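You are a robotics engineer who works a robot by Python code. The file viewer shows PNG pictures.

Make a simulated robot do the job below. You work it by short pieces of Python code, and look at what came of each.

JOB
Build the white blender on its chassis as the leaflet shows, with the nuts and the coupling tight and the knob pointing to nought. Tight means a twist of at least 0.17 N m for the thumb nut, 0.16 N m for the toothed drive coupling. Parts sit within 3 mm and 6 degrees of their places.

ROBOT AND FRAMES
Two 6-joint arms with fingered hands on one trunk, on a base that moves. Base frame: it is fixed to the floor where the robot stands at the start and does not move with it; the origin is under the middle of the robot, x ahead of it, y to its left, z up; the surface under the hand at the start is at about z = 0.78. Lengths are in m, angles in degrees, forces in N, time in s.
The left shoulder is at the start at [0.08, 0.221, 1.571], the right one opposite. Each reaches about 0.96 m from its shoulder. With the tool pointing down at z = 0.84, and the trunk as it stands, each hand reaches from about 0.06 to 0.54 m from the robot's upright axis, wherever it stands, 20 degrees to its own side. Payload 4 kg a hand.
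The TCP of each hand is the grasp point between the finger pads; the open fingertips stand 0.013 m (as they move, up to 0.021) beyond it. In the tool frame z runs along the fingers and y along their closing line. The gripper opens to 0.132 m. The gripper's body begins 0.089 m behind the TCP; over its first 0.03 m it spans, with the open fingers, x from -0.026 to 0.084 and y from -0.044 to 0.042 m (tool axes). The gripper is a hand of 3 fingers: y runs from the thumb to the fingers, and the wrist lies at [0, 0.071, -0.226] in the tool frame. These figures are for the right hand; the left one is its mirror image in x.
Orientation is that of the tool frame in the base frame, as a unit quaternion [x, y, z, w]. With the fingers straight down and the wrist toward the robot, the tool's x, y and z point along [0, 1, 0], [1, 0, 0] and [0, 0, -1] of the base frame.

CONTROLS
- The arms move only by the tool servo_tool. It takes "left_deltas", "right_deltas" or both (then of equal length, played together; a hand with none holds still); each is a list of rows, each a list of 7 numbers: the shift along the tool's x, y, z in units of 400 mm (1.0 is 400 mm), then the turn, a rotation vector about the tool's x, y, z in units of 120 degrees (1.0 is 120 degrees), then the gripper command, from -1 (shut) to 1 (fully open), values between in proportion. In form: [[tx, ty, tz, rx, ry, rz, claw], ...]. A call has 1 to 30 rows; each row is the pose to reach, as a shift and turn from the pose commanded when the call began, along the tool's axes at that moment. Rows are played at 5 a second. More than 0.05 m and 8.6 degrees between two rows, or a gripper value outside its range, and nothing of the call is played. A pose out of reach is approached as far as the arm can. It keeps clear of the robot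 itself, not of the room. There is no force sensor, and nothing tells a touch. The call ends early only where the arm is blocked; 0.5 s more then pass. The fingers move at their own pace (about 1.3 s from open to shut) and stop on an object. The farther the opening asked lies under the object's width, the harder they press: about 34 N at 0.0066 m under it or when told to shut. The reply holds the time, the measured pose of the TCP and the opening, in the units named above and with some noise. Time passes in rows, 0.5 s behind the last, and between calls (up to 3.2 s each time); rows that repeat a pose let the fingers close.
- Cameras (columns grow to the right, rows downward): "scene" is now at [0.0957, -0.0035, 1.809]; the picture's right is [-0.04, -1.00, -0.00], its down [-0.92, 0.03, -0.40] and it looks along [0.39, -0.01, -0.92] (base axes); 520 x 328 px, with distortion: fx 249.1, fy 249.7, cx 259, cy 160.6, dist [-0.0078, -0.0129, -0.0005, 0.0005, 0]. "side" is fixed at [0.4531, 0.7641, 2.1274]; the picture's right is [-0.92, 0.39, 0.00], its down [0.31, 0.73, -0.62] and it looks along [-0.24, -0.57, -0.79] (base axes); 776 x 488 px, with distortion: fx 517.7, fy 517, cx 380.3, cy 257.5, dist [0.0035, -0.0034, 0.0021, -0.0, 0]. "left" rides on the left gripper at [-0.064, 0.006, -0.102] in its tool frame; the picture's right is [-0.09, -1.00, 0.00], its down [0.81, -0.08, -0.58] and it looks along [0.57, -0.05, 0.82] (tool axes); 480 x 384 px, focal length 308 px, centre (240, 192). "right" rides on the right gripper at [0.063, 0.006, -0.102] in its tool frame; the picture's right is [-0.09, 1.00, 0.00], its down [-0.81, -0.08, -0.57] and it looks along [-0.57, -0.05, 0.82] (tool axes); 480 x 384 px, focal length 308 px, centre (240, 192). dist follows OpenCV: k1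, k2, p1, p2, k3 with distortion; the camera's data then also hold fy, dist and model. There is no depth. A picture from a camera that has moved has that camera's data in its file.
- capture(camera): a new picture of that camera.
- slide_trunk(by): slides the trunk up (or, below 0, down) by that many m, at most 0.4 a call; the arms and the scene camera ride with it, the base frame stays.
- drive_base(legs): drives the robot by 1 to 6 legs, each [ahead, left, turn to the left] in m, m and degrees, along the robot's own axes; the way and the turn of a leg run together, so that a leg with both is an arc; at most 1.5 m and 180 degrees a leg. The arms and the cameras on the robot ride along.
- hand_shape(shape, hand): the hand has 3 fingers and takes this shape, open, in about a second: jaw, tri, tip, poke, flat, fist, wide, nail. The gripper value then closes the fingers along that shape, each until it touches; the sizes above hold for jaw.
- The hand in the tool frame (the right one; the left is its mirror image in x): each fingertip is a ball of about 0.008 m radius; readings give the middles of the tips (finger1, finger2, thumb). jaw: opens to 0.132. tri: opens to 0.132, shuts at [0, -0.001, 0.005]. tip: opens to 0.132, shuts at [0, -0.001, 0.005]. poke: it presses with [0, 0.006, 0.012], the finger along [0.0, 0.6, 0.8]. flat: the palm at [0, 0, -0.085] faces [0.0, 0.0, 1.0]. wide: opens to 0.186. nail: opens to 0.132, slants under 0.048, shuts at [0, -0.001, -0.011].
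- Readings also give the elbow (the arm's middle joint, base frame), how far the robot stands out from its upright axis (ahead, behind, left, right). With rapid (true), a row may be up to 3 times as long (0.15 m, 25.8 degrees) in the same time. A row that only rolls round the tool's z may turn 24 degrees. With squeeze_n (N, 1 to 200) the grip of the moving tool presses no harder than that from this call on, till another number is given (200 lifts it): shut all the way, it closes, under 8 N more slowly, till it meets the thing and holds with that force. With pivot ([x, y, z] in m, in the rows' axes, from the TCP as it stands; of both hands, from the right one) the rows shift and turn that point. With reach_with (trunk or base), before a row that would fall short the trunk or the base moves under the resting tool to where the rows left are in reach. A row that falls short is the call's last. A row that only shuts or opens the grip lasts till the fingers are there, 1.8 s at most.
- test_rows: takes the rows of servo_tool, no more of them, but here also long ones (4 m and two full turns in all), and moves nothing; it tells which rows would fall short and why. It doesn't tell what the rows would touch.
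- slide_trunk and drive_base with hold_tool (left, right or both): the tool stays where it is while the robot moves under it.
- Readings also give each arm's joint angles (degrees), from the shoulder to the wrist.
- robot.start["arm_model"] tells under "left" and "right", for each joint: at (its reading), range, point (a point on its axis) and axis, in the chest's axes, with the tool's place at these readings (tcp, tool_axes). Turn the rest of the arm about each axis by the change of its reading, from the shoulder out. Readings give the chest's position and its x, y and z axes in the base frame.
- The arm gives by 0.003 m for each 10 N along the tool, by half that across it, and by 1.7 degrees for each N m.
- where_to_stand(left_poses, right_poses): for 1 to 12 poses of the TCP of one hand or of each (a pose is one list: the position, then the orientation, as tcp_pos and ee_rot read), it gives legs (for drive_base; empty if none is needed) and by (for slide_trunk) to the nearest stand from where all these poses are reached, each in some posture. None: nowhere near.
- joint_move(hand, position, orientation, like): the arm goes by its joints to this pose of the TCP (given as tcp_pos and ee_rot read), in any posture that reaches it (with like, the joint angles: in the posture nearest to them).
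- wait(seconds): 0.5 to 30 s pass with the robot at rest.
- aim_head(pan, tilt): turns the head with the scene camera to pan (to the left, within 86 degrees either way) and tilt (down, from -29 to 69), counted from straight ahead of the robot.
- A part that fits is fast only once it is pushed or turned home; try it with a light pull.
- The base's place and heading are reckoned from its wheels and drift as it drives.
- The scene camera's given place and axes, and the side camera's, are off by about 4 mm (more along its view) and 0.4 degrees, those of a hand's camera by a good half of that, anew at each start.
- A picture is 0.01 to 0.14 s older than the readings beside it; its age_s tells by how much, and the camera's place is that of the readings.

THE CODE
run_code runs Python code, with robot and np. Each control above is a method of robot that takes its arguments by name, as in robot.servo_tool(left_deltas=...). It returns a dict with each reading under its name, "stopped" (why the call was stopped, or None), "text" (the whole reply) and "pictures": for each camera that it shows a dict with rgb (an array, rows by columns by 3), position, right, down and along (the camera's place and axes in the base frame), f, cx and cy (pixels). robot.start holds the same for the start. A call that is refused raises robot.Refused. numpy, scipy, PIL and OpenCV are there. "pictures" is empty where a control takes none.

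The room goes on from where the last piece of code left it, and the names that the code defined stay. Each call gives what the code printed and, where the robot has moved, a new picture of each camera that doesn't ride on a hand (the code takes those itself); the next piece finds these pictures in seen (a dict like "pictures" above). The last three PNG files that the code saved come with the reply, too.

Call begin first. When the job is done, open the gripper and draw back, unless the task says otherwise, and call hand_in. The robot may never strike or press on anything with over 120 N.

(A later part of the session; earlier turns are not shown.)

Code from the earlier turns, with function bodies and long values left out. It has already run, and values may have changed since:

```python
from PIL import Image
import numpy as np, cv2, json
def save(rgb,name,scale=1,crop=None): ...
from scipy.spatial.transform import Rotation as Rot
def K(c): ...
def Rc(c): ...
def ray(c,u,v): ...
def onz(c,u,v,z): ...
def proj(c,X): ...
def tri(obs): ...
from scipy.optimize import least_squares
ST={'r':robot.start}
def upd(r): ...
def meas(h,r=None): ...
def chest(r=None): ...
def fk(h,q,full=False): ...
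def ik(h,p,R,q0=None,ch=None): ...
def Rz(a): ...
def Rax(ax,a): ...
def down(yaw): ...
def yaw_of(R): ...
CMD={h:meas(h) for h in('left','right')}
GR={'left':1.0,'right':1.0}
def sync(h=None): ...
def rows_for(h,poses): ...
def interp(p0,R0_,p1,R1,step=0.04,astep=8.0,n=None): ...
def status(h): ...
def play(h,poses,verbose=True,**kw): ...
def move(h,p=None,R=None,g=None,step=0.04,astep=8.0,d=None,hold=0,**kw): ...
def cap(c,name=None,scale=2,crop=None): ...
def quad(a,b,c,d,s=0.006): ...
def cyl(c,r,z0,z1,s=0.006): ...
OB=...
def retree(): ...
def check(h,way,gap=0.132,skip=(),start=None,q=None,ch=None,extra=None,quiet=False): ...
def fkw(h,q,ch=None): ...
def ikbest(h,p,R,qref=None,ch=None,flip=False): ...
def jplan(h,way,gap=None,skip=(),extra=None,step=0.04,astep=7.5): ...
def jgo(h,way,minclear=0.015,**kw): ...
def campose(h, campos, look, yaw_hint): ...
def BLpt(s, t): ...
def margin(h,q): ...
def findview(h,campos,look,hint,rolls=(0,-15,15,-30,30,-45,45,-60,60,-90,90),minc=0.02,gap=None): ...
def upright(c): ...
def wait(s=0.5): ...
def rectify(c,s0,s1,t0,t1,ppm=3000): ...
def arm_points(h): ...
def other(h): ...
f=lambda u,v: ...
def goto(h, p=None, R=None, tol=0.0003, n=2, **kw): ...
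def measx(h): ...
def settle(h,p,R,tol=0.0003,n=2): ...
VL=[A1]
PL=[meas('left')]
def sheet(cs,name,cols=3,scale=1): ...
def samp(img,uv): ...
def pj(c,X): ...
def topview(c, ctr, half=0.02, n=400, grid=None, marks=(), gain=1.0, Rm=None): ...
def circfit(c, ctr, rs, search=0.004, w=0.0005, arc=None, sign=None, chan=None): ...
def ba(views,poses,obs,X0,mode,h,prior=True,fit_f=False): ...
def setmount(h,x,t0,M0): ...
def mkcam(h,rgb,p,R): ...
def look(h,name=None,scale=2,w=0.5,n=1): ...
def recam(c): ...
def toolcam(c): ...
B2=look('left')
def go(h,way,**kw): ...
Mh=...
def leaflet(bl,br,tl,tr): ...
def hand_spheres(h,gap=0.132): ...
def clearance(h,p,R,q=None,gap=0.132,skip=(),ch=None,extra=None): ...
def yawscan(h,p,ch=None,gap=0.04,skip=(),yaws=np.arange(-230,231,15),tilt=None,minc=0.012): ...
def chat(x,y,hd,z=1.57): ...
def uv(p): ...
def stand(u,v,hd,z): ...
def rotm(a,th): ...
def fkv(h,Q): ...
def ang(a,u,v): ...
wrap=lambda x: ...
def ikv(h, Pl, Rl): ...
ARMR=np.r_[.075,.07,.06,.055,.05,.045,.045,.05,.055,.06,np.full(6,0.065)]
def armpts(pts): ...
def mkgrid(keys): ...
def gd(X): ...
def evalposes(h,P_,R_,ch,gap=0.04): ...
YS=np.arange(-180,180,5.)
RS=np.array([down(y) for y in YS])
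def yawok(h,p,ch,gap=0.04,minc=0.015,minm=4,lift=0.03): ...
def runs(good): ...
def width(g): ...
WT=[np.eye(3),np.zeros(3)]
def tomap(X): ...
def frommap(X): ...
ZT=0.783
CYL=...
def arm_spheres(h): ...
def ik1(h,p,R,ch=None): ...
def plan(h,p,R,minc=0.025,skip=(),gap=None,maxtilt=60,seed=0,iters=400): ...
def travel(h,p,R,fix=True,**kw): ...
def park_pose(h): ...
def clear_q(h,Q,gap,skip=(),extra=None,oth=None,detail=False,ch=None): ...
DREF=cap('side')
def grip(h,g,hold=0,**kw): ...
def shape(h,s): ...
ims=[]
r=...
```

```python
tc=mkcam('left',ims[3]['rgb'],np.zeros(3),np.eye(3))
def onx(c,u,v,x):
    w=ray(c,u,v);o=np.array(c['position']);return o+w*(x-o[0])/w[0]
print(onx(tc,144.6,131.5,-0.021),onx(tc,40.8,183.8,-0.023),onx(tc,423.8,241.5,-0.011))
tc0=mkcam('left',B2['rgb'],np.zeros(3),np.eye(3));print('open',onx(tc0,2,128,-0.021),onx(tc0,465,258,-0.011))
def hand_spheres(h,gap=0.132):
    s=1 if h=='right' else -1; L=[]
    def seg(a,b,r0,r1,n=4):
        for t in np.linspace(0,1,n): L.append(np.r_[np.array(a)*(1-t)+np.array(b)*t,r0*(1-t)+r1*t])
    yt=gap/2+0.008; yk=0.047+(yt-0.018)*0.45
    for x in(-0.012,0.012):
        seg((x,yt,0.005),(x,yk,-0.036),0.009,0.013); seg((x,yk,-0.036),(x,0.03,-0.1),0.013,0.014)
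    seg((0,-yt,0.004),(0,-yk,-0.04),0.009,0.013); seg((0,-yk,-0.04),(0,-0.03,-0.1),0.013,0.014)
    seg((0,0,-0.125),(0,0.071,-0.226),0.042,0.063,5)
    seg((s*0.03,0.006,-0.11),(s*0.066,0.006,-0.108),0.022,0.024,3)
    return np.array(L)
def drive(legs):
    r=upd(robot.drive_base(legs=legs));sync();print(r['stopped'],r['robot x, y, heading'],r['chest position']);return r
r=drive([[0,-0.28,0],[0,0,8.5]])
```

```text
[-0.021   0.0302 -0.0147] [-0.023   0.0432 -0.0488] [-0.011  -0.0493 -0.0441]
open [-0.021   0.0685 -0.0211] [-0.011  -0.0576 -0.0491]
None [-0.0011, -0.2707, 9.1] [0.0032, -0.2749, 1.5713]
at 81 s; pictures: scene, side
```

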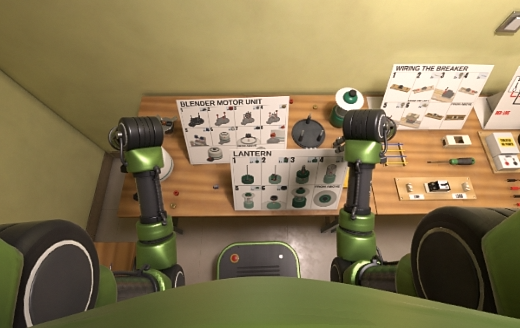

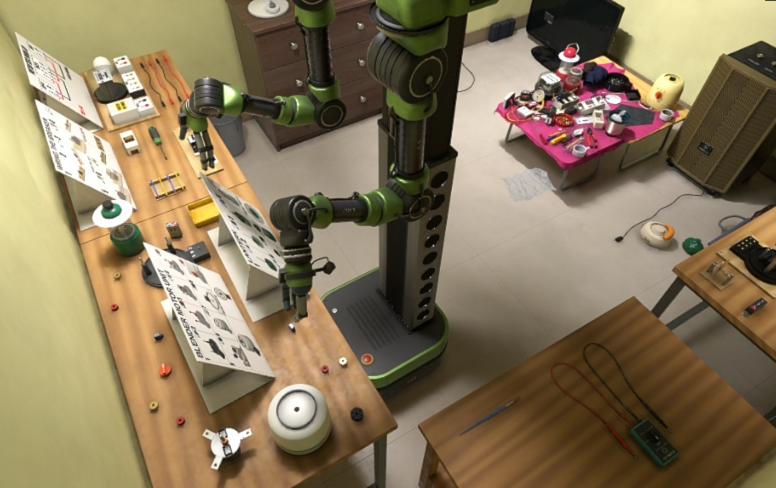

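```python
S2=seen['scene']
wl=[onz(S2,381,123,0.787),onz(S2,470,129,0.787),onz(S2,394,65,1.047),onz(S2,492,65,1.047)];print(wl)
print('leg',uv(onz(S2,322,232,0)),'lantern',onz(S2,349,99,0.92),'batt',onz(DREF,173,226,0.83),onz(DREF,174,236,0.783),'tray',onz(DREF,202,211,0.80))
OB['WL']=leaflet(*wl);GRID=mkgrid(['BL','LA','WL','wall','lantern'])
r=drive([[0,-0.10,0],[0.262,0,0]]);print(uv(r['chest position']))
```

```text
[array([ 0.7941, -0.7683,  0.787 ]), array([ 0.8124, -1.1947,  0.787 ]), array([ 0.8976, -0.7137,  1.047 ]), array([ 0.9538, -1.1222,  1.047 ])]
leg [ 0.2803 -0.7216  0.    ] lantern [ 0.8099 -0.5728  0.92  ] batt [ 0.6445 -0.5631  0.83  ] [ 0.6556 -0.5636  0.783 ] tray [ 0.5442 -0.6255  0.8   ]
None [0.2769, -0.3282, 8.9] [0.2779, -0.3287, 1.5711]
[ 0.2294 -0.3642  1.5711]
at 84 s; pictures: scene, side
```

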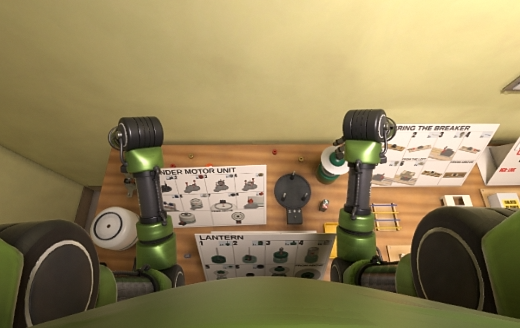

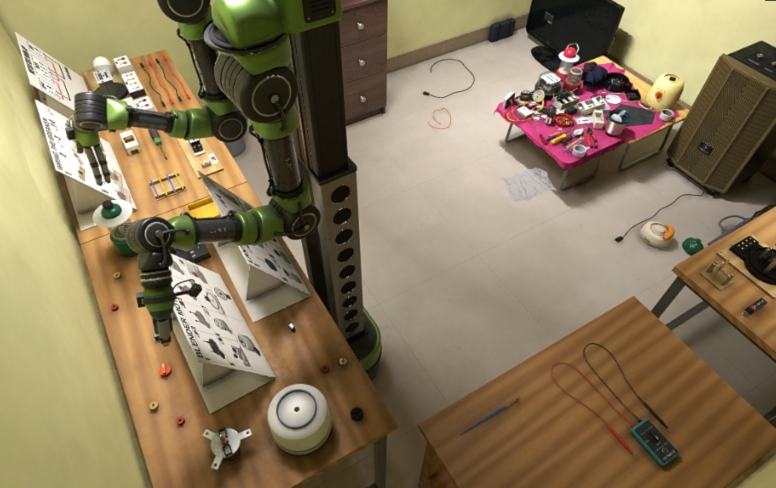

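```python
def overlay(c,pts,scale=4,crop=None,r=5):
    im=Image.fromarray(c['rgb']);x0,y0=(crop[:2] if crop else (0,0))
    if crop: im=im.crop(crop)
    im=np.array(im.resize((int(im.width*scale),int(im.height*scale)),Image.BICUBIC))
    for X in pts:
        u,v=proj(c,X);cv2.drawMarker(im,(int(round((u-x0)*scale)),int(round((v-y0)*scale))),(0,255,255),cv2.MARKER_CROSS,r*2,1)
    return im
S3=seen['scene']
known=[(0.697,-0.3189,1.0401),(0.4497,-0.1301,1.0417),(0.507,-0.547,1.045),(0.548,-0.338,0.787),(0.4499,0.2309,0.8876),(0.866,-0.335,0.795),(0.8485,-0.457,0.796),(0.754,-0.4309,0.8696),(0.5825,-0.4533,0.8117)]
save(overlay(S3,known,5,(90,130,370,290)),'a.png')
C1=look('left');save(overlay(C1,[(0.7403,0.099,0.7963),(0.7987,0.0303,0.7978),(0.7557,-0.064,0.805),(0.7585,-0.18,0.805),(0.6246,0.0986,1.0496)],2),'b.png')
```

```text
at 85 s; pictures: scene, side, a.png, b.png
```

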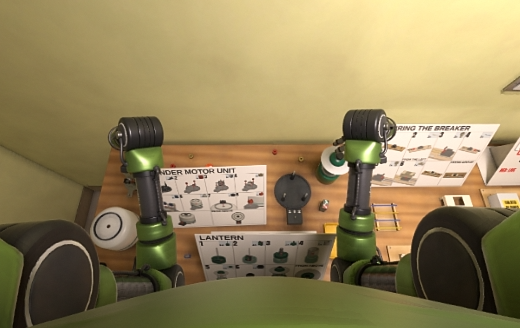

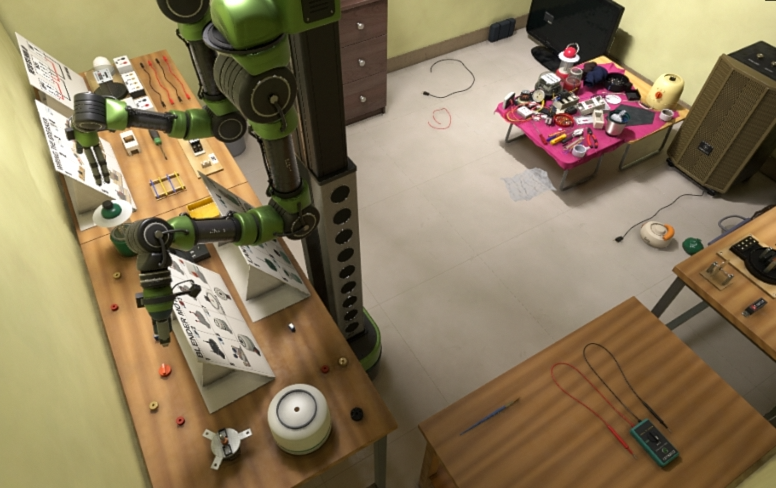

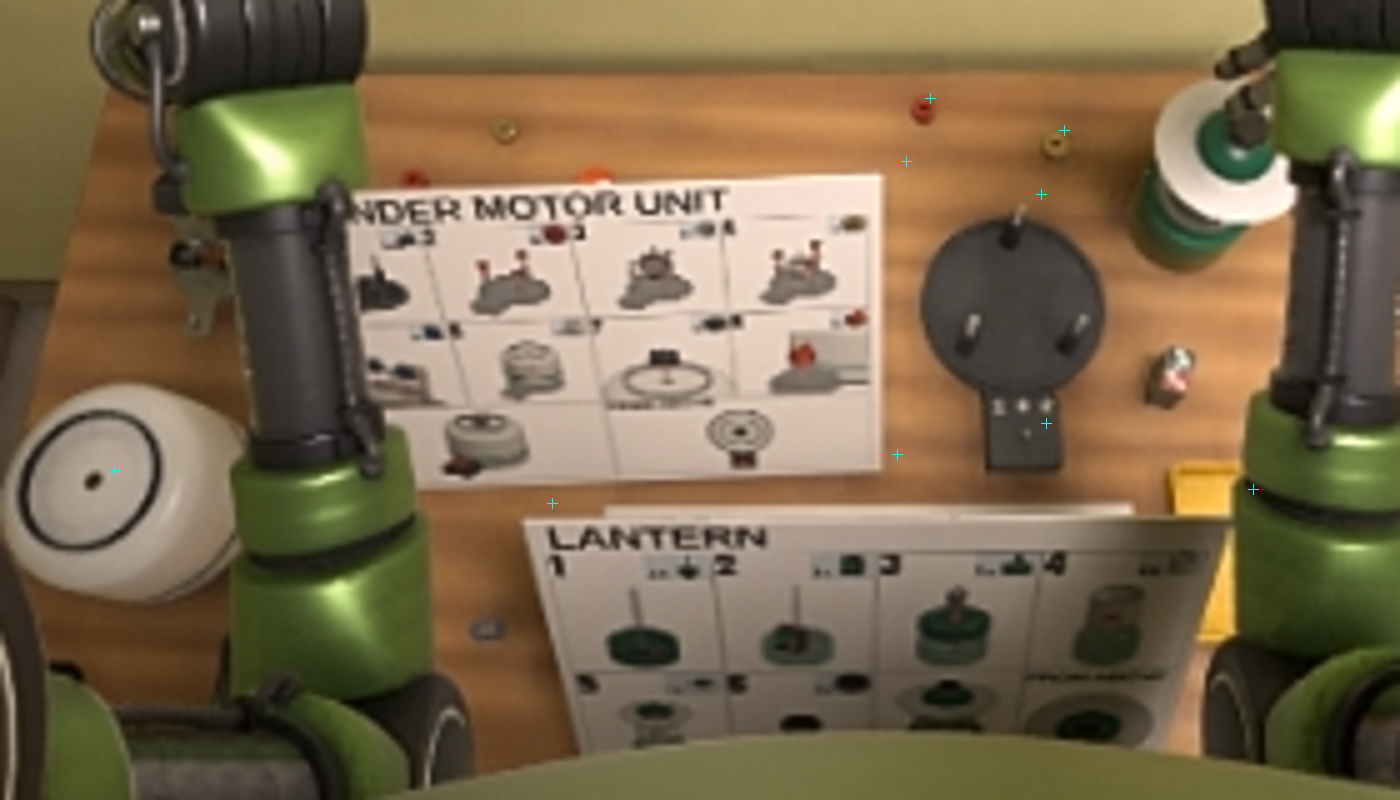

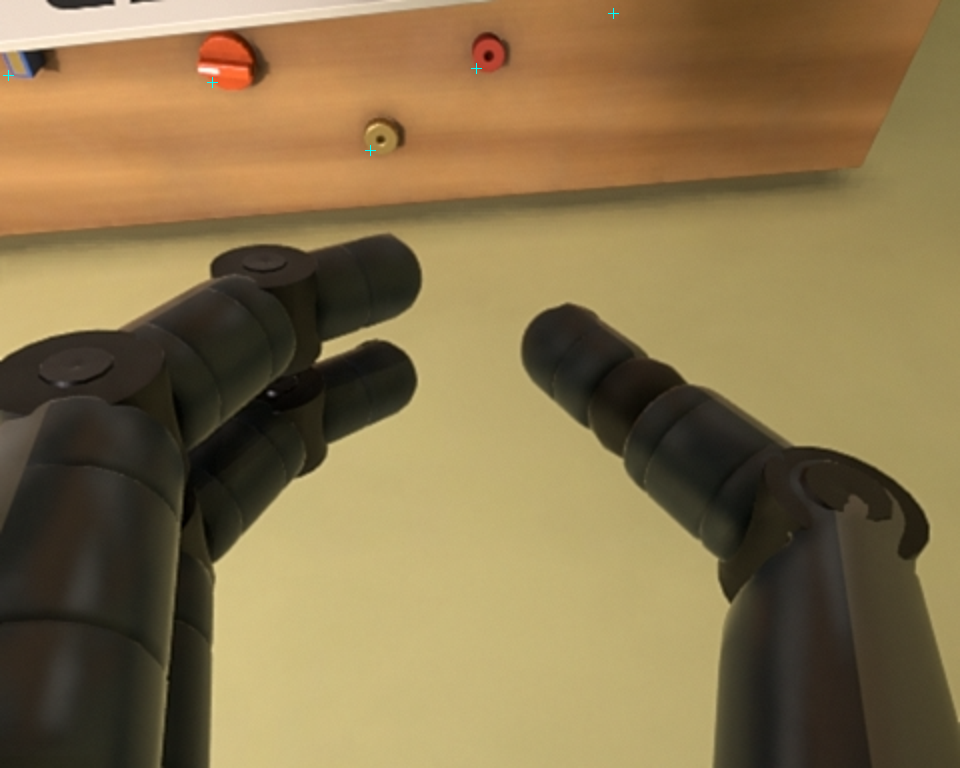

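```python
def fitWT(pairs):
    A=np.array([a[:2] for a,b in pairs]);B=np.array([b[:2] for a,b in pairs])  # A reading frame, B map
    a=A-A.mean(0);b=B-B.mean(0);th=np.arctan2((a[:,0]*b[:,1]-a[:,1]*b[:,0]).sum(),(a*b).sum());R=Rz(np.degrees(th));t=np.r_[B.mean(0)-R[:2,:2]@A.mean(0),0]
    WT[0]=R;WT[1]=t;print('WT deg %.2f'%np.degrees(th),t,'res mm',np.round((A@R[:2,:2].T+t[:2]-B)*1000,1).tolist())
s3=lambda X,Y,z:onz(S3,90+X/5,130+Y/5,z)
pairs=[(onz(C1,244,28,0.7955),(0.7403,0.099)),(onz(C1,190.3,69.5,0.7975),(0.7987,0.0303)),(s3(882,175,1.046),(0.697,-0.3189)),(s3(524,521,1.046),(0.4497,-0.1301)),(s3(93,481,0.888),(0.4499,0.2309)),(s3(1020,208,0.872),(0.754,-0.4309)),(s3(1026,433,0.812),(0.5825,-0.4533))]
for a,b in pairs: print(np.round((a[:2]-b)*1000,1))
fitWT(pairs)
print('g3',tomap(s3(923,108,0.795)),'n3',tomap(s3(1056,145,0.797)),'LAtr',tomap(s3(1228,520,1.046)))
def scan(h,p,gap=0.04,skip=(),minc=0.012,ch=None,tilt=None):
    cp,cR=ch or chest();R_=RS if tilt is None else tilt@RS;Q,ok,mg=ikv(h,np.tile((np.array(p)-cp)@cR,(len(YS),1)),cR.T@R_);c=clear_q(h,Q,gap,skip,ch=ch)
    return runs((mg>3)&(c>minc))
ctr=frommap((0.6985,-0.439,0.0))
for z in(0.92,0.95): print(z,scan('right',ctr+[0,0,z],0.1))
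```

```text
[-7.5  6.9]
[-8.   7.2]
[-14.6  14.7]
[-12.8  13.2]
[-9.5 12.4]
[-15.   16.3]
[-10.1  15.6]
WT deg 0.46 [ 0.0101 -0.0174  0.    ] res mm [[1.7, -4.6], [1.7, -3.8], [-2.1, 2.8], [-1.8, -0.7], [-1.5, -1.4], [-1.6, 4.8], [3.5, 2.9]]
g3 [ 0.8682 -0.3402  0.795 ] n3 [ 0.846  -0.4611  0.797 ] LAtr [ 0.5013 -0.5451  1.046 ]
0.92 [(-150, -45), (85, 190)]
0.95 [(-150, -50), (90, 190)]
at 85 s; pictures: none, as the robot has not moved
```

```python
CYL['batt']=((0.65,-0.563),0.025,0.85);CYL['tray']=((0.544,-0.625),0.06,0.81)
grip('right',0.3);VR=[]
for yaw,off,z in [(110,(-0.01,0),0.925),(145,(0,0),0.95),(180,(0,0),0.925)]:
    R=down(yaw);p=ctr+[0,0,z]+np.r_[off,0]+R[:,0]*0.025
    travel('right',p,R,fix=False);VR.append(look('right'))
sheet(VR,'a.png',3)
```

```text
plan right: 9 rows, clear (0.031, 'fixed', (21, 16)) goal q [-26. -13.   0. 101. -39. -98. -78.] max tilt 15
plan right: 5 rows, clear (0.03, 'chassis', (0, 8)) goal q [ -21.  -19.    0.  110.  -37.  -75. -111.] max tilt 2
plan right: 5 rows, clear (0.031, 'chassis', (42, 8)) goal q [ -11.  -21.    0.  107.  -16.  -50. -154.] max tilt 3
at 94 s; pictures: scene, side, a.png
```

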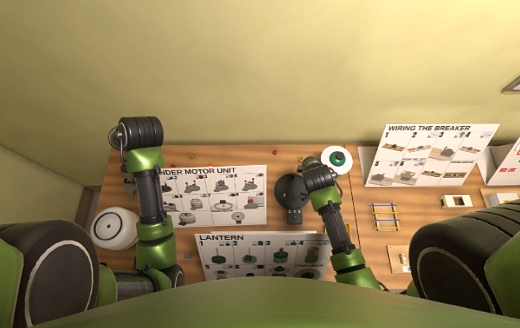

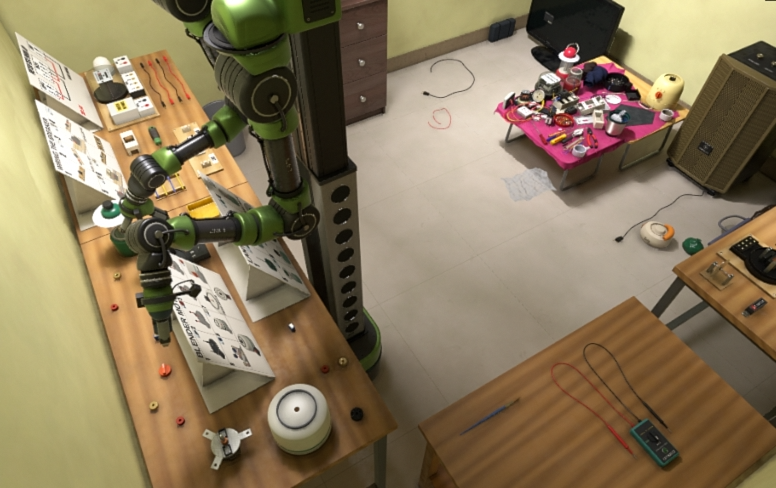

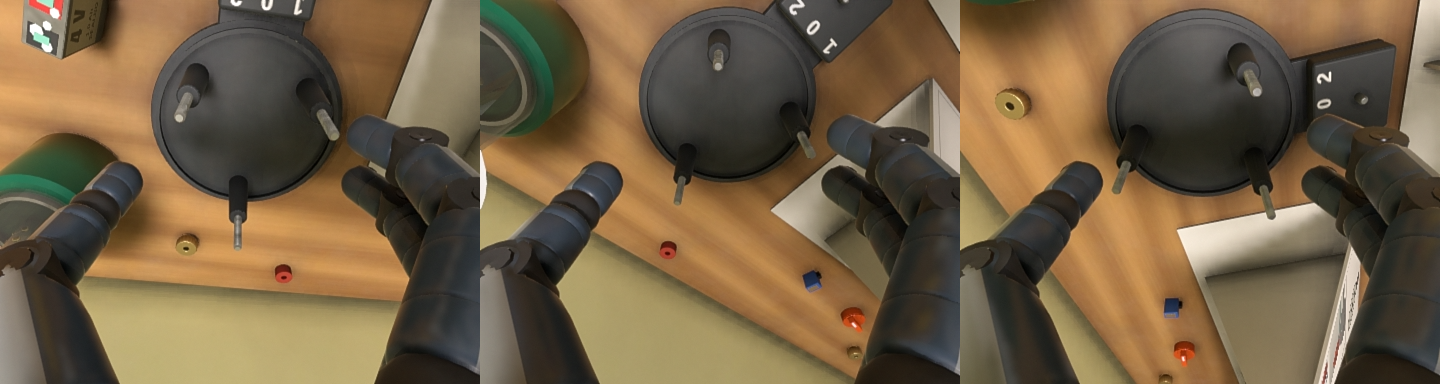

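```python
for yaw,off,z in [(-60,(0.0,0),0.925),(-100,(-0.03,0),0.92),(-140,(-0.02,0),0.94)]:
    R=down(yaw);p=ctr+[0,0,z]+np.r_[off,0]+R[:,0]*0.01
    travel('right',p,R,fix=False);VR.append(look('right'))
sheet(VR[3:],'a.png',3)
```

```text
plan right: 37 rows, clear (0.025, 'chassis', (24, 8)) goal q [   1.   -5.    0.   94.   38. -103.   72.] max tilt 57
plan right: 6 rows, clear (0.025, 'chassis', (20, 16)) goal q [  2. -17.   0. 104.  39. -77. 102.] max tilt 2
plan right: 6 rows, clear (0.028, 'chassis', (0, 8)) goal q [ -4. -22.   0. 111.  21. -54. 146.] max tilt 3
at 109 s; pictures: scene, side, a.png
```

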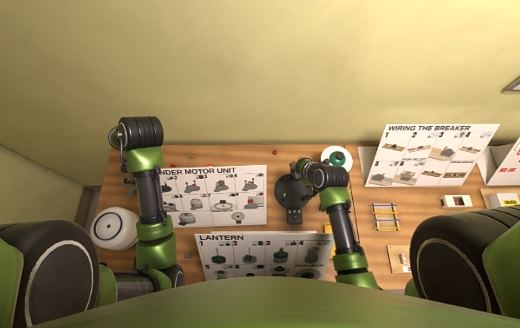

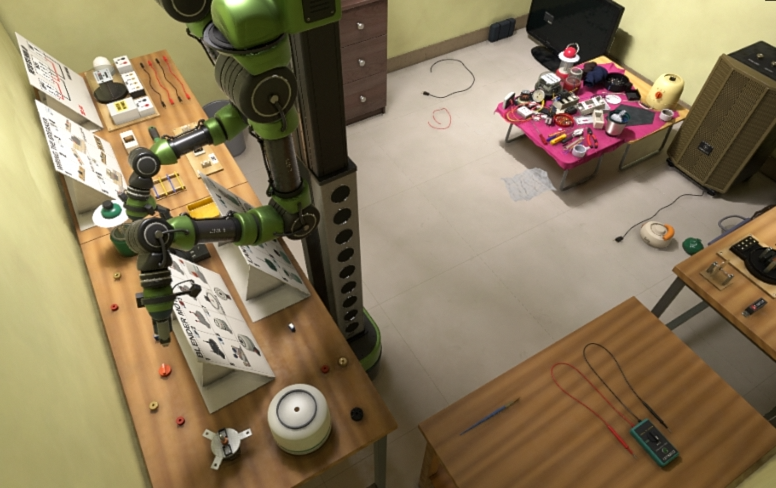

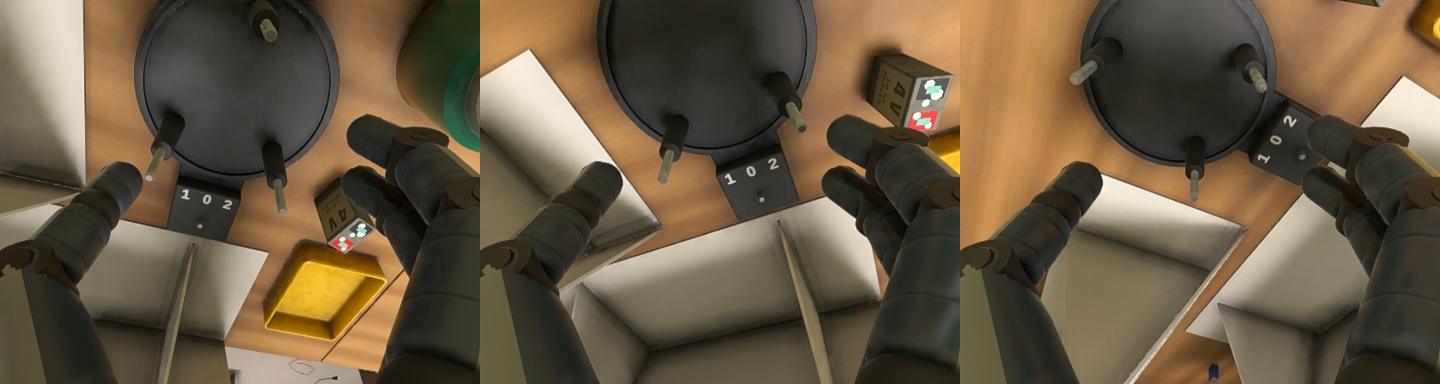

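```python
ap={'A':[(0,335,136),(1,332,154),(2,312,215),(3,149,178),(4,182,179),(5,234,197)],
'B':[(0,180,118),(1,238,66),(2,297,92),(3,283,210),(4,322,128),(5,303,89)],
'C':[(0,238,246),(1,198,203),(2,157,190),(3,271,36),(5,114,79)],
'Z':[(1,335,27),(2,364,104),(3,207,199),(4,271,171),(5,316,140)],
'K':[(2,405,100),(3,201,225),(4,280,199),(5,345,156)]}
XP={}
for k,o in ap.items():
    XP[k],e=tri([(VR[i],u,v) for i,u,v in o]);print(k,XP[k],np.abs(e).max())
def tile(c,u,v,half=12,s=10,lab='',gain=1.0):
    u0,v0=int(round(u))-half,int(round(v))-half
    M=np.array([[s,0,-u0*s+(s-1)/2],[0,s,-v0*s+(s-1)/2]],float)
    im=cv2.warpAffine(c['rgb'],M,(2*half*s,2*half*s),flags=cv2.INTER_CUBIC);im=np.clip(255*(im/255.)**(1/gain),0,255).astype(np.uint8).copy()
    cv2.putText(im,f'{lab} {u0},{v0}',(3,14),0,0.5,(0,255,255),1);return im
T=[]
for k in('A','B','C','K'):
    row=[tile(VR[i],u,v,lab=f'{k}{i}',gain=1.2) for i,u,v in ap[k]];T+=row+[np.zeros_like(row[0])]*(6-len(row))
sheet(T,'a.png',6)
sheet([topview(VR[i],XP['Z'],0.012,240) for i,u,v in ap['Z']],'b.png',5)
```

```text
A [ 0.6448 -0.3881  0.8773] 3.1
B [ 0.6552 -0.4673  0.8784] 3.1
C [ 0.7373 -0.4163  0.8768] 2.6
Z [ 0.5987 -0.4342  0.8152] 1.4
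K [ 0.5744 -0.4377  0.8218] 2.4
at 109 s; pictures: a.png, b.png
```

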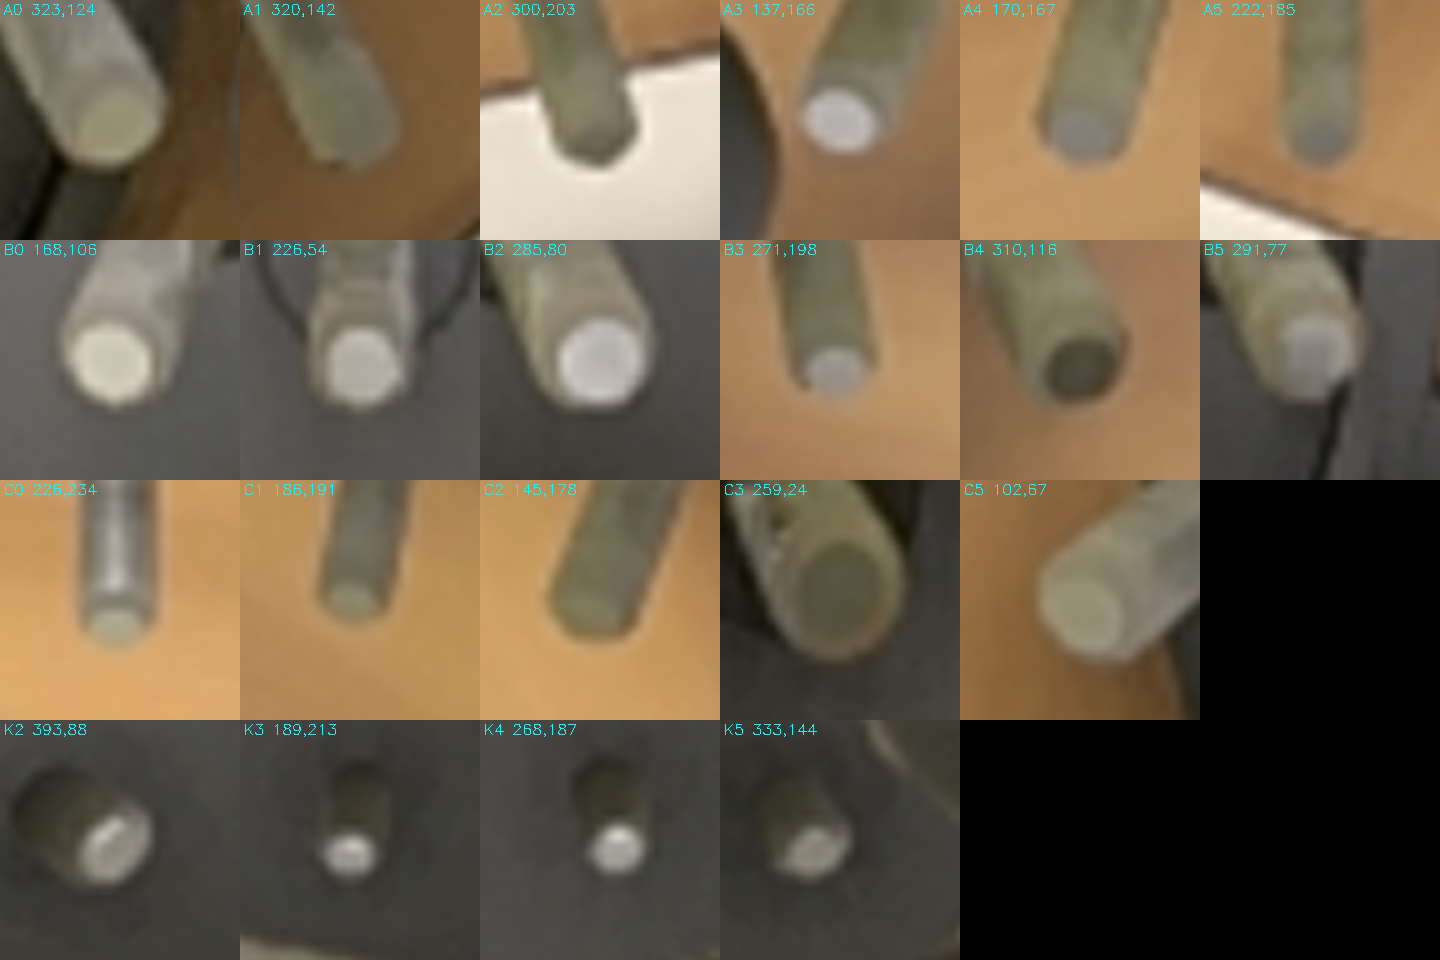

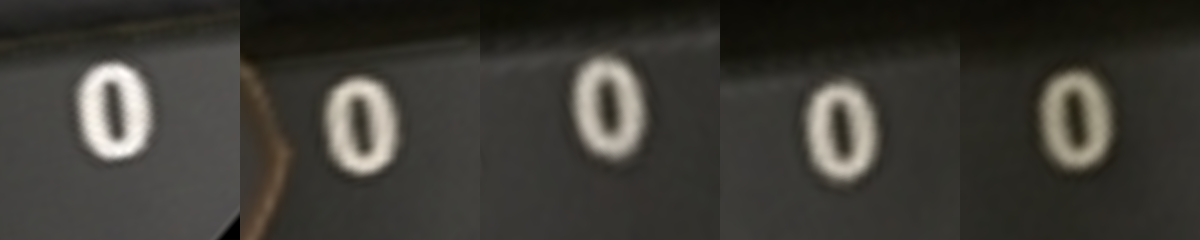

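```python
pk={'A':[(0,334.5,136.5),(1,331.7,155.3),(2,311.7,217.0),(3,149.0,178.0),(4,182.3,180.4),(5,234.2,199.3)],
'B':[(0,179.1,118.3),(1,238.1,66.5),(2,297.0,92.1),(3,282.5,211.1),(4,322.0,129.0),(5,302.6,88.0)],
'C':[(0,237.7,248.7),(1,197.3,203.4),(2,156.0,191.4),(3,270.8,34.8),(5,114.3,80.3)],
'K':[(2,404.6,100.3),(3,199.9,226.5),(4,281.8,199.8),(5,342.5,157.1)],'Z':[],'N':[],'G':[]}
def zero_digit(c,X):
    T=topview(c,X,0.008,160).astype(float)[...,1];m=T>(T.max()+np.median(T))/2;yy,xx=np.nonzero(m)
    return X+[0.008-(yy.mean()+.5)*1e-4,0.008-(xx.mean()+.5)*1e-4,0]
for i,u,v in ap['Z']: pk['Z'].append((i,*pj(VR[i],zero_digit(VR[i],XP['Z']))))
XP['N']=tri([(VR[0],186,248),(VR[2],50,106)])[0];XP['G']=tri([(VR[0],284,277),(VR[1],187,252)])[0]
for i in(0,2): pk['N'].append((i,*pj(VR[i],circfit(VR[i],XP['N'],[0.003],search=0.003,sign=[1])[0])))
for i in(0,1): pk['G'].append((i,*pj(VR[i],circfit(VR[i],XP['G'],[0.0032],search=0.003,sign=[1])[0])))
names=list(pk);obsR=[(i,j,np.array([u,v])) for j,k in enumerate(names) for i,u,v in pk[k]]
x,res,(t0,M0)=ba(VR,[(c['tp'],c['tR']) for c in VR],obsR,[XP[k] for k in names],'tcp','right');print(np.round(res,1).T)
setmount('right',x,t0,M0);XP={k:x[7+3*j:10+3*j] for j,k in enumerate(names)};VR=[recam(c) for c in VR]
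def circum(a,b,c):
    A=2*np.array([b[:2]-a[:2],c[:2]-a[:2]]);o=np.linalg.solve(A,[b[:2]@b[:2]-a[:2]@a[:2],c[:2]@c[:2]-a[:2]@a[:2]]);return o,np.linalg.norm(a[:2]-o),[np.degrees(np.arctan2(*(p[:2]-o)[::-1])) for p in(a,b,c)]
print(circum(XP['A'],XP['B'],XP['C']));print('motor',circum(Mh[0][0],Mh[1][0],Mh[2][0]))
```

```text
tcp rms px 0.67 x [-0.0174 -3.1029 -2.2333  0.1673  0.3638 -0.814  -0.    ] 
 [[ 0.645  -0.3858  0.8726]
 [ 0.6542 -0.4686  0.8728]
 [ 0.7405 -0.4169  0.8721]
 [ 0.5715 -0.436   0.8161]
 [ 0.5967 -0.4334  0.8085]
 [ 0.8338 -0.4517  0.7904]
 [ 0.8625 -0.3312  0.7839]]
[[-0.8  1.3 -0.9  0.3 -0.5  0.6 -0.9  1.7 -1.3  0.1 -0.2  1.  -0.5  1.4 -1.1  0.6  0.7 -0.9 -0.6 -0.2  1.2  0.5 -1.3 -0.1 -0.2  0.5 -0.3 -0.2  0.  -0. ]
 [-0.1 -0.4  0.5  0.  -0.7  0.7  0.1 -0.6  0.5  0.2 -1.3  0.8  0.  -0.8  0.5 -0.5  0.7 -0.   0.3 -0.3  0.2 -0.6  0.3  0.7 -0.5  0.3 -0.5  0.4  0.  -0. ]]
right (array([ 0.0668,  0.0063, -0.1021]), array([[-0.111 ,  0.9938, -0.0022],
       [-0.8135, -0.0921, -0.5742],
       [-0.5709, -0.0619,  0.8187]]))
(array([ 0.6856, -0.4232]), np.float64(0.055240458862832235), [np.float64(137.39824240409496), np.float64(-124.64435839381007), np.float64(6.561694459186606)])
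motor (array([0.6372, 0.2219]), np.float64(0.055826769270043416), [np.float64(-176.68834452557797), np.float64(-47.15490476102729), np.float64(51.09155566425391)])
at 109 s; pictures: none, as the robot has not moved
```

```python
def ba2(views,obs,X0,h,t0,M0,extra=None,st=0.4,sr=0.1,sp=(2.0,0.3)):
    n=len(views);m=np.size(X0)
    def cam(i,x):
        c=views[i];e=x[6+m+6*i:12+m+6*i];p=c['tp']+e[:3]/1000;R=Rot.from_rotvec(np.radians(e[3:])).as_matrix()@c['tR']
        A=Rot.from_rotvec(np.radians(x[3:6])).as_matrix()@M0@R.T
        return dict(position=p+R@(t0+M0.T@x[:3]/1000),right=A[0],down=A[1],along=A[2],f=308,cx=240,cy=192)
    def f(x):
        X=x[6:6+m].reshape(-1,3);cs=[cam(i,x) for i in range(n)];r=[pj(cs[i],X[k])-uv_ for i,k,uv_ in obs];E=x[6+m:].reshape(n,6)
        return np.r_[np.ravel(r)/0.25,x[:3]/sp[0],x[3:6]/sp[1],E[:,:3].ravel()/st,E[:,3:].ravel()/sr,extra(X) if extra else []]
    s=least_squares(f,np.r_[np.zeros(6),np.ravel(X0),np.zeros(6*n)],x_scale=np.r_[np.ones(6),np.full(m,1e-3),np.ones(6*n)])
    res=s.fun[:2*len(obs)]*0.25;cov=np.linalg.inv(s.jac.T@s.jac)
    print('rms %.2f'%np.sqrt((res**2).mean()),'x',s.x[:6],'sd',np.sqrt(np.diag(cov))[:6],'\n',s.x[6:6+m].reshape(-1,3),'\n',np.round(s.x[6+m:].reshape(n,6),2));return s.x
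def nominal(h):
    s=1 if h=='right' else -1
    return np.array([0.0635*s,0.006,-0.102]),Rot.from_matrix(np.array([[-0.093,0.9957*s,0],[-0.8145*s,-0.076,-0.5753],[-0.573*s,-0.0535,0.818]])).as_matrix()
tn,Mn=nominal('right')
x=ba2(VR,obsR,[XP[k] for k in names],'right',tn,Mn)
Xs=x[6:27].reshape(-1,3);print(circum(*Xs[:3]))
x2=ba2(VR,obsR,[XP[k] for k in names],'right',tn,Mn,extra=lambda X:[(circum(*X[:3])[1]-0.056)/0.0001,(X[0,2]-X[1,2])/0.0002,(X[0,2]-X[2,2])/0.0002])
for c in VR: print(np.round(ik1('right',c['tp'],c['tR'])[0]))
```

```text
rms 0.09 x [-0.4713 -2.8667 -1.9965  0.0203  0.1656 -0.0952] sd [0.4864 1.3604 1.7152 0.1134 0.1738 0.2321] 
 [[ 0.6442 -0.3862  0.8727]
 [ 0.6548 -0.4689  0.8728]
 [ 0.7401 -0.4159  0.8726]
 [ 0.5725 -0.4375  0.8171]
 [ 0.5966 -0.4342  0.8083]
 [ 0.8341 -0.4494  0.7921]
 [ 0.8553 -0.3317  0.7898]] 
 [[ 0.01 -0.58  0.05 -0.02 -0.05  0.01]
 [-0.69  0.44 -0.34 -0.    0.08  0.01]
 [ 0.76  0.3   0.14  0.05 -0.04 -0.01]
 [-0.02  0.07 -0.03  0.02  0.03 -0.11]
 [ 0.49 -0.18 -0.11  0.02 -0.01  0.02]
 [-0.55 -0.06  0.29 -0.06  0.02  0.05]]
(array([ 0.6854, -0.423 ]), np.float64(0.05516107068544208), [np.float64(138.2673500389419), np.float64(-123.67827563941697), np.float64(7.34868786857683)])
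rms 0.09 x [-0.545  -3.8507 -2.7001  0.034   0.1656 -0.0936] sd [0.4881 1.1895 1.6478 0.1097 0.1734 0.2313] 
 [[ 0.6438 -0.3856  0.8704]
 [ 0.6546 -0.4694  0.8704]
 [ 0.7411 -0.4157  0.8703]
 [ 0.5711 -0.4375  0.814 ]
 [ 0.5955 -0.4343  0.8051]
 [ 0.8365 -0.4497  0.7886]
 [ 0.8578 -0.3303  0.7865]] 
 [[-0.1  -0.52 -0.02 -0.01 -0.04  0.01]
 [-0.62  0.41 -0.14  0.01  0.07  0.01]
 [ 0.9   0.18  0.07  0.05 -0.05 -0.02]
 [ 0.17  0.06 -0.15  0.03  0.01 -0.11]
 [ 0.3  -0.13 -0.14  0.02 -0.01  0.03]
 [-0.65 -0.    0.37 -0.05  0.03  0.06]]
[-25. -13.   0. 101. -39. -98. -78.]
[ -20.  -19.    0.  110.  -37.  -75. -112.]
[ -10.  -21.    0.  108.  -16.  -49. -154.]
[   1.   -5.    0.   94.   38. -103.   72.]
[  1. -17.   0. 104.  39. -77. 102.]
[ -4. -22.   0. 110.  21. -54. 146.]
at 109 s; pictures: none, as the robot has not moved
```

```python
setmount('right',x,tn,Mn);XP={k:x[6+3*j:9+3*j] for j,k in enumerate(names)};VR=[recam(c) for c in VR]
def look(h,name=None,scale=2,w=0.5,n=1):
    if w: wait(w)
    cs=[cap(h) for i in range(n)];rgb=np.mean([c['rgb'] for c in cs],0).astype(np.uint8)
    c=mkcam(h,rgb,*meas(h));c['given']={k:v for k,v in cs[0].items() if k!='rgb'};c['tips']=np.array(ST['r'][h+'_fingertips']);c['q']=ST['r'][h+'_joint angles']
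    if name: save(rgb,name,scale)
    return c
def drawpts(c,lines,scale=4,crop=(0,0,480,384),gain=1.0,col=(0,255,255)):
    M=np.array([[scale,0,-crop[0]*scale+(scale-1)/2],[0,scale,-crop[1]*scale+(scale-1)/2]],float)
    im=cv2.warpAffine(c['rgb'],M,(int((crop[2]-crop[0])*scale),int((crop[3]-crop[1])*scale)),flags=cv2.INTER_CUBIC);im=np.clip(255*(im/255.)**(1/gain),0,255).astype(np.uint8).copy()
    for L in lines:
        p=((pj(c,L)-crop[:2])*scale-0.5)*16;cv2.polylines(im,[np.round(p).astype(np.int32)],False,col,1,cv2.LINE_AA,4)
    return im
def ring(X,r,n=(0,0,1)):
    n=np.array(n,float);n/=np.linalg.norm(n);a=np.cross(n,[1,0.1,0]);a/=np.linalg.norm(a);b=np.cross(n,a);t=np.linspace(0,2*np.pi,49)[:,None]
    return np.array(X)+r*(a*np.cos(t)+b*np.sin(t))
sync();grip('right',-0.6);grip('left',-0.6);tips={'left':[],'right':[]}
for i in range(4):
    wait()
    for h in tips: tips[h].append(ST['r'][h+'_fingertips'])
T=[]
for h in tips:
    tp=np.mean(tips[h],0);print(h,tp.ravel(),np.std(tips[h],0).max());c=toolcam(look(h,w=0))
    T.append(drawpts(c,[ring(t,0.008,t-c['position']) for t in tp],4,(140,100,340,230),1.6))
sheet(T,'a.png',2)
```

```text
right (array([ 0.067 ,  0.0059, -0.102 ]), array([[-0.096 ,  0.9954,  0.0014],
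       [-0.814 , -0.0777, -0.5756],
       [-0.5729, -0.0564,  0.8177]]))
left [-0.0122  0.0211  0.0055  0.012   0.0217  0.0042  0.     -0.0218  0.0036] 0.0
right [ 0.013   0.021   0.005  -0.0115  0.021   0.0049  0.0002 -0.0227  0.0039] 0.0
at 114 s; pictures: scene, side, a.png
```

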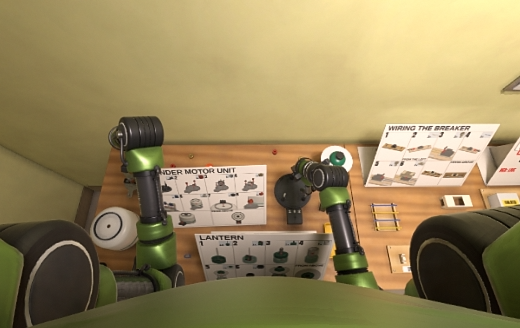

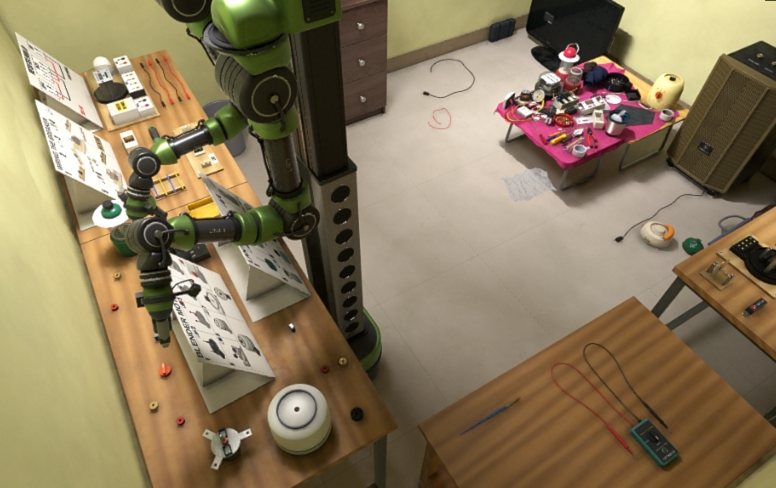

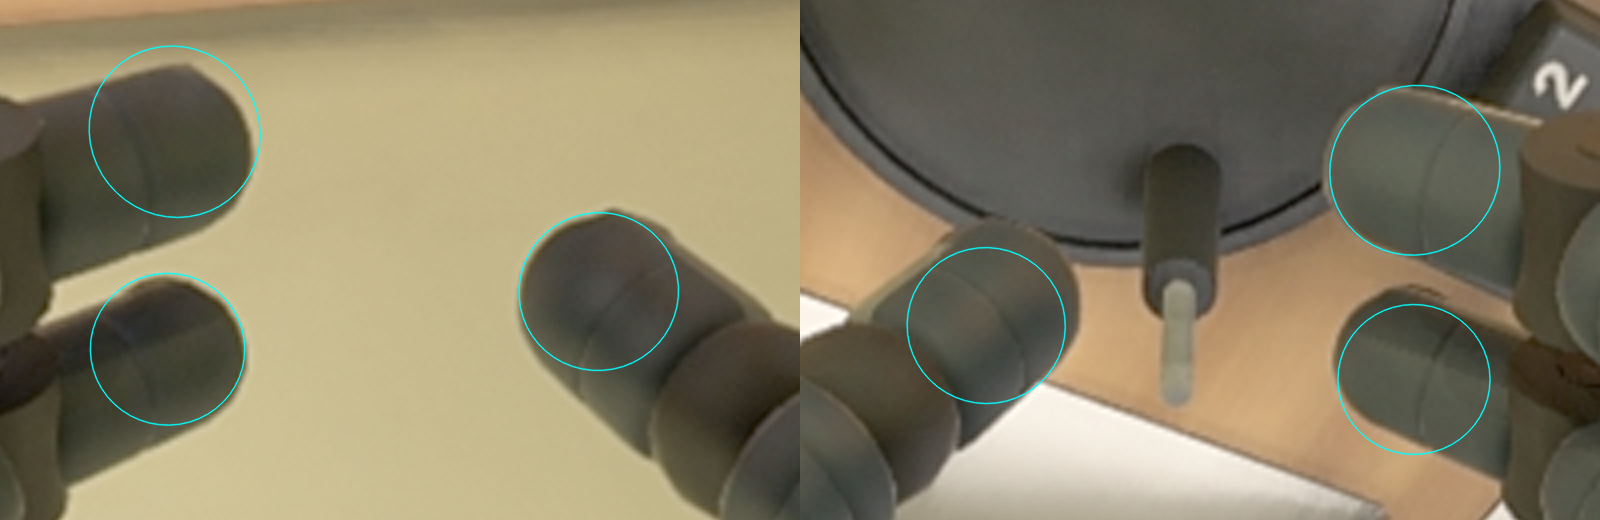

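```python
sync('right');grip('right',0.3);p0,Rt=CMD['right'];NT=[]
Zc=XP['Z']
for d in [(0,0,0),(0.001,0,0),(0.002,0,0),(0.002,0.001,0),(0.002,0.001,0.002),(0,0,0),(-0.01,0,0),(-0.01,-0.01,0),(0,0,0.02),(0,0,0),(0.02,0,0),(0,0,0)]:
    move('right',p0+d,Rt,verbose=False);c=look('right');NT.append(c)
    cc=mkcam('right',c['rgb'],p0+d,Rt);g=c['given'];Rg=Rot.from_matrix(Rc(g).T@Mn).as_matrix();pg=g['position']-Rg@tn;cg=mkcam('right',c['rgb'],pg,Rg)
    print(np.array(d)*1000,'read',np.round((c['tp']-p0-d)*1000,1),'camread',np.round((pg-p0-d)*1000,1),'Z by cmd',np.round((zero_digit(cc,Zc)-Zc)[:2]*1000,2),'by read',np.round((zero_digit(c,Zc)-Zc)[:2]*1000,2),'by cam',np.round((zero_digit(cg,Zc)-Zc)[:2]*1000,2))
```

```text
[0 0 0] read [0. 0. 0.] camread [-0.7  0.7  0.8] Z by cmd [0.8  0.15] by read [0.8  0.15] by cam [-0.12  0.95]
[1. 0. 0.] read [-0.3 -2.1 -0.8] camread [-0.4 -1.2  1.3] Z by cmd [0.51 1.  ] by read [ 0.6  -1.29] by cam [-0.4  -0.08]
[2. 0. 0.] read [-0.4 -0.7  1. ] camread [-1.6 -1.4  1.8] Z by cmd [0.82 0.61] by read [-0.08  0.17] by cam [-1.59 -0.77]
[2. 1. 0.] read [-1.7  0.1  0.6] camread [0.  0.2 0. ] Z by cmd [0.99 0.46] by read [-1.01  0.71] by cam [1.46 0.63]
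[2. 1. 2.] read [-1.  -1.   1.5] camread [-2.8  0.3  1.5] Z by cmd [2.07 0.36] by read [ 0.34 -0.27] by cam [-1.3   0.87]
[0 0 0] read [-1.6  0.   2. ] camread [-2.2 -0.   0.5] Z by cmd [ 1.77 -0.06] by read [-0.8   0.43] by cam [-0.61 -0.08]
[-10.   0.   0.] read [-1.  -0.8  0.6] camread [-1.9 -0.4  1.5] Z by cmd [ 1.82 -0.06] by read [ 0.54 -0.72] by cam [-0.43 -0.15]
[-10. -10.   0.] read [-1.9  0.8  0.1] camread [-2.9  0.   0.2] Z by cmd [ 1.54 -0.09] by read [-0.4   0.74] by cam [-1.3  -0.11]
[ 0.  0. 20.] read [-1.7 -0.4 -1. ] camread [-2.4 -0.3 -0.7] Z by cmd [1.52 0.77] by read [0.27 0.14] by cam [-0.35  0.26]
[0 0 0] read [-0.5  0.7 -1.4] camread [-0.   0.9 -1.9] Z by cmd [-0.08 -0.36] by read [ 0.1 -0. ] by cam [0.84 0.08]
[20.  0.  0.] read [-0.3  1.4  1.2] camread [-0.2  0.2  0.9] Z by cmd [-0.09 -0.28] by read [-1.08  1.42] by cam [-0.69  0.03]
[0 0 0] read [-1.  -1.2  0.3] camread [-2.2 -2.   0.7] Z by cmd [2.17 0.98] by read [ 1.03 -0.15] by cam [-0.23 -0.98]
at 129 s; pictures: scene, side
```

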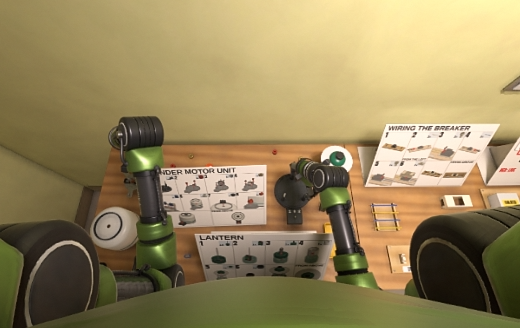

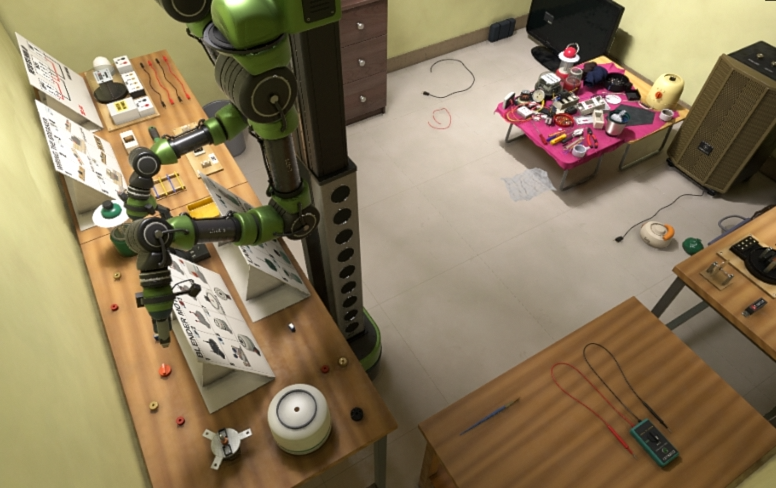

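```python
gL=[Rot.from_matrix(Rc(c)@R).as_matrix() for c,(p,R) in zip(VL,PL)];tL=[R.T@(c['position']-p) for c,(p,R) in zip(VL,PL)]
GIV={'left':(np.mean(tL,0),Rot.from_matrix(np.array(gL)).mean().as_matrix()),
     'right':(np.mean([c['tR'].T@(c['given']['position']-c['tp']) for c in NT],0),Rot.from_matrix(np.array([Rc(c['given'])@c['tR'] for c in NT])).mean().as_matrix())}
print(GIV)
def look(h,name=None,scale=2,w=0.5,n=1):
    if w: wait(w)
    cs=[cap(h) for i in range(n)];rgb=np.mean([c['rgb'] for c in cs],0).astype(np.uint8);p,R=meas(h);g=cs[0]
    Rg=Rot.from_matrix(Rc(g).T@GIV[h][1]).as_matrix();Ra=Rot.from_matrix(np.array([R,Rg])).mean().as_matrix();pg=g['position']-Ra@GIV[h][0]
    c=mkcam(h,rgb,(p+pg)/2,Ra);c['given']={k:v for k,v in g.items() if k!='rgb'};c['tips']=np.array(ST['r'][h+'_fingertips']);c['q']=ST['r'][h+'_joint angles'];c['read']=(p,R);c['cmd']=CMD[h]
    if name: save(rgb,name,scale)
    return c
travel('right',frommap((0.77,-0.42,0.93)),down(125),fix=False)
FT={'left':[],'right':[]}
for g in(0.6,0.3,0.0,-0.3,-0.5,-0.7,0.6):
    for h in FT: grip(h,g)
    for h in FT: FT[h].append(look(h,w=0.5 if h=='left' else 0))
sheet([FT['right'][0],FT['right'][4]],'a.png',2,1.5)
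```

```text
{'left': (array([-0.0643,  0.0064, -0.1023]), array([[-0.0927, -0.9957,  0.    ],
       [ 0.8144, -0.0758, -0.5754],
       [ 0.5729, -0.0533,  0.8179]])), 'right': (array([ 0.0631,  0.0064, -0.1023]), array([[-0.0924,  0.9957,  0.0005],
       [-0.815 , -0.0753, -0.5746],
       [-0.5721, -0.0535,  0.8185]]))}
plan right: 39 rows, clear (0.027, 'fixed', (161, 0)) goal q [-20.  -0.   0.  90. -40. -86. -94.] max tilt 58
at 159 s; pictures: scene, side, a.png
```

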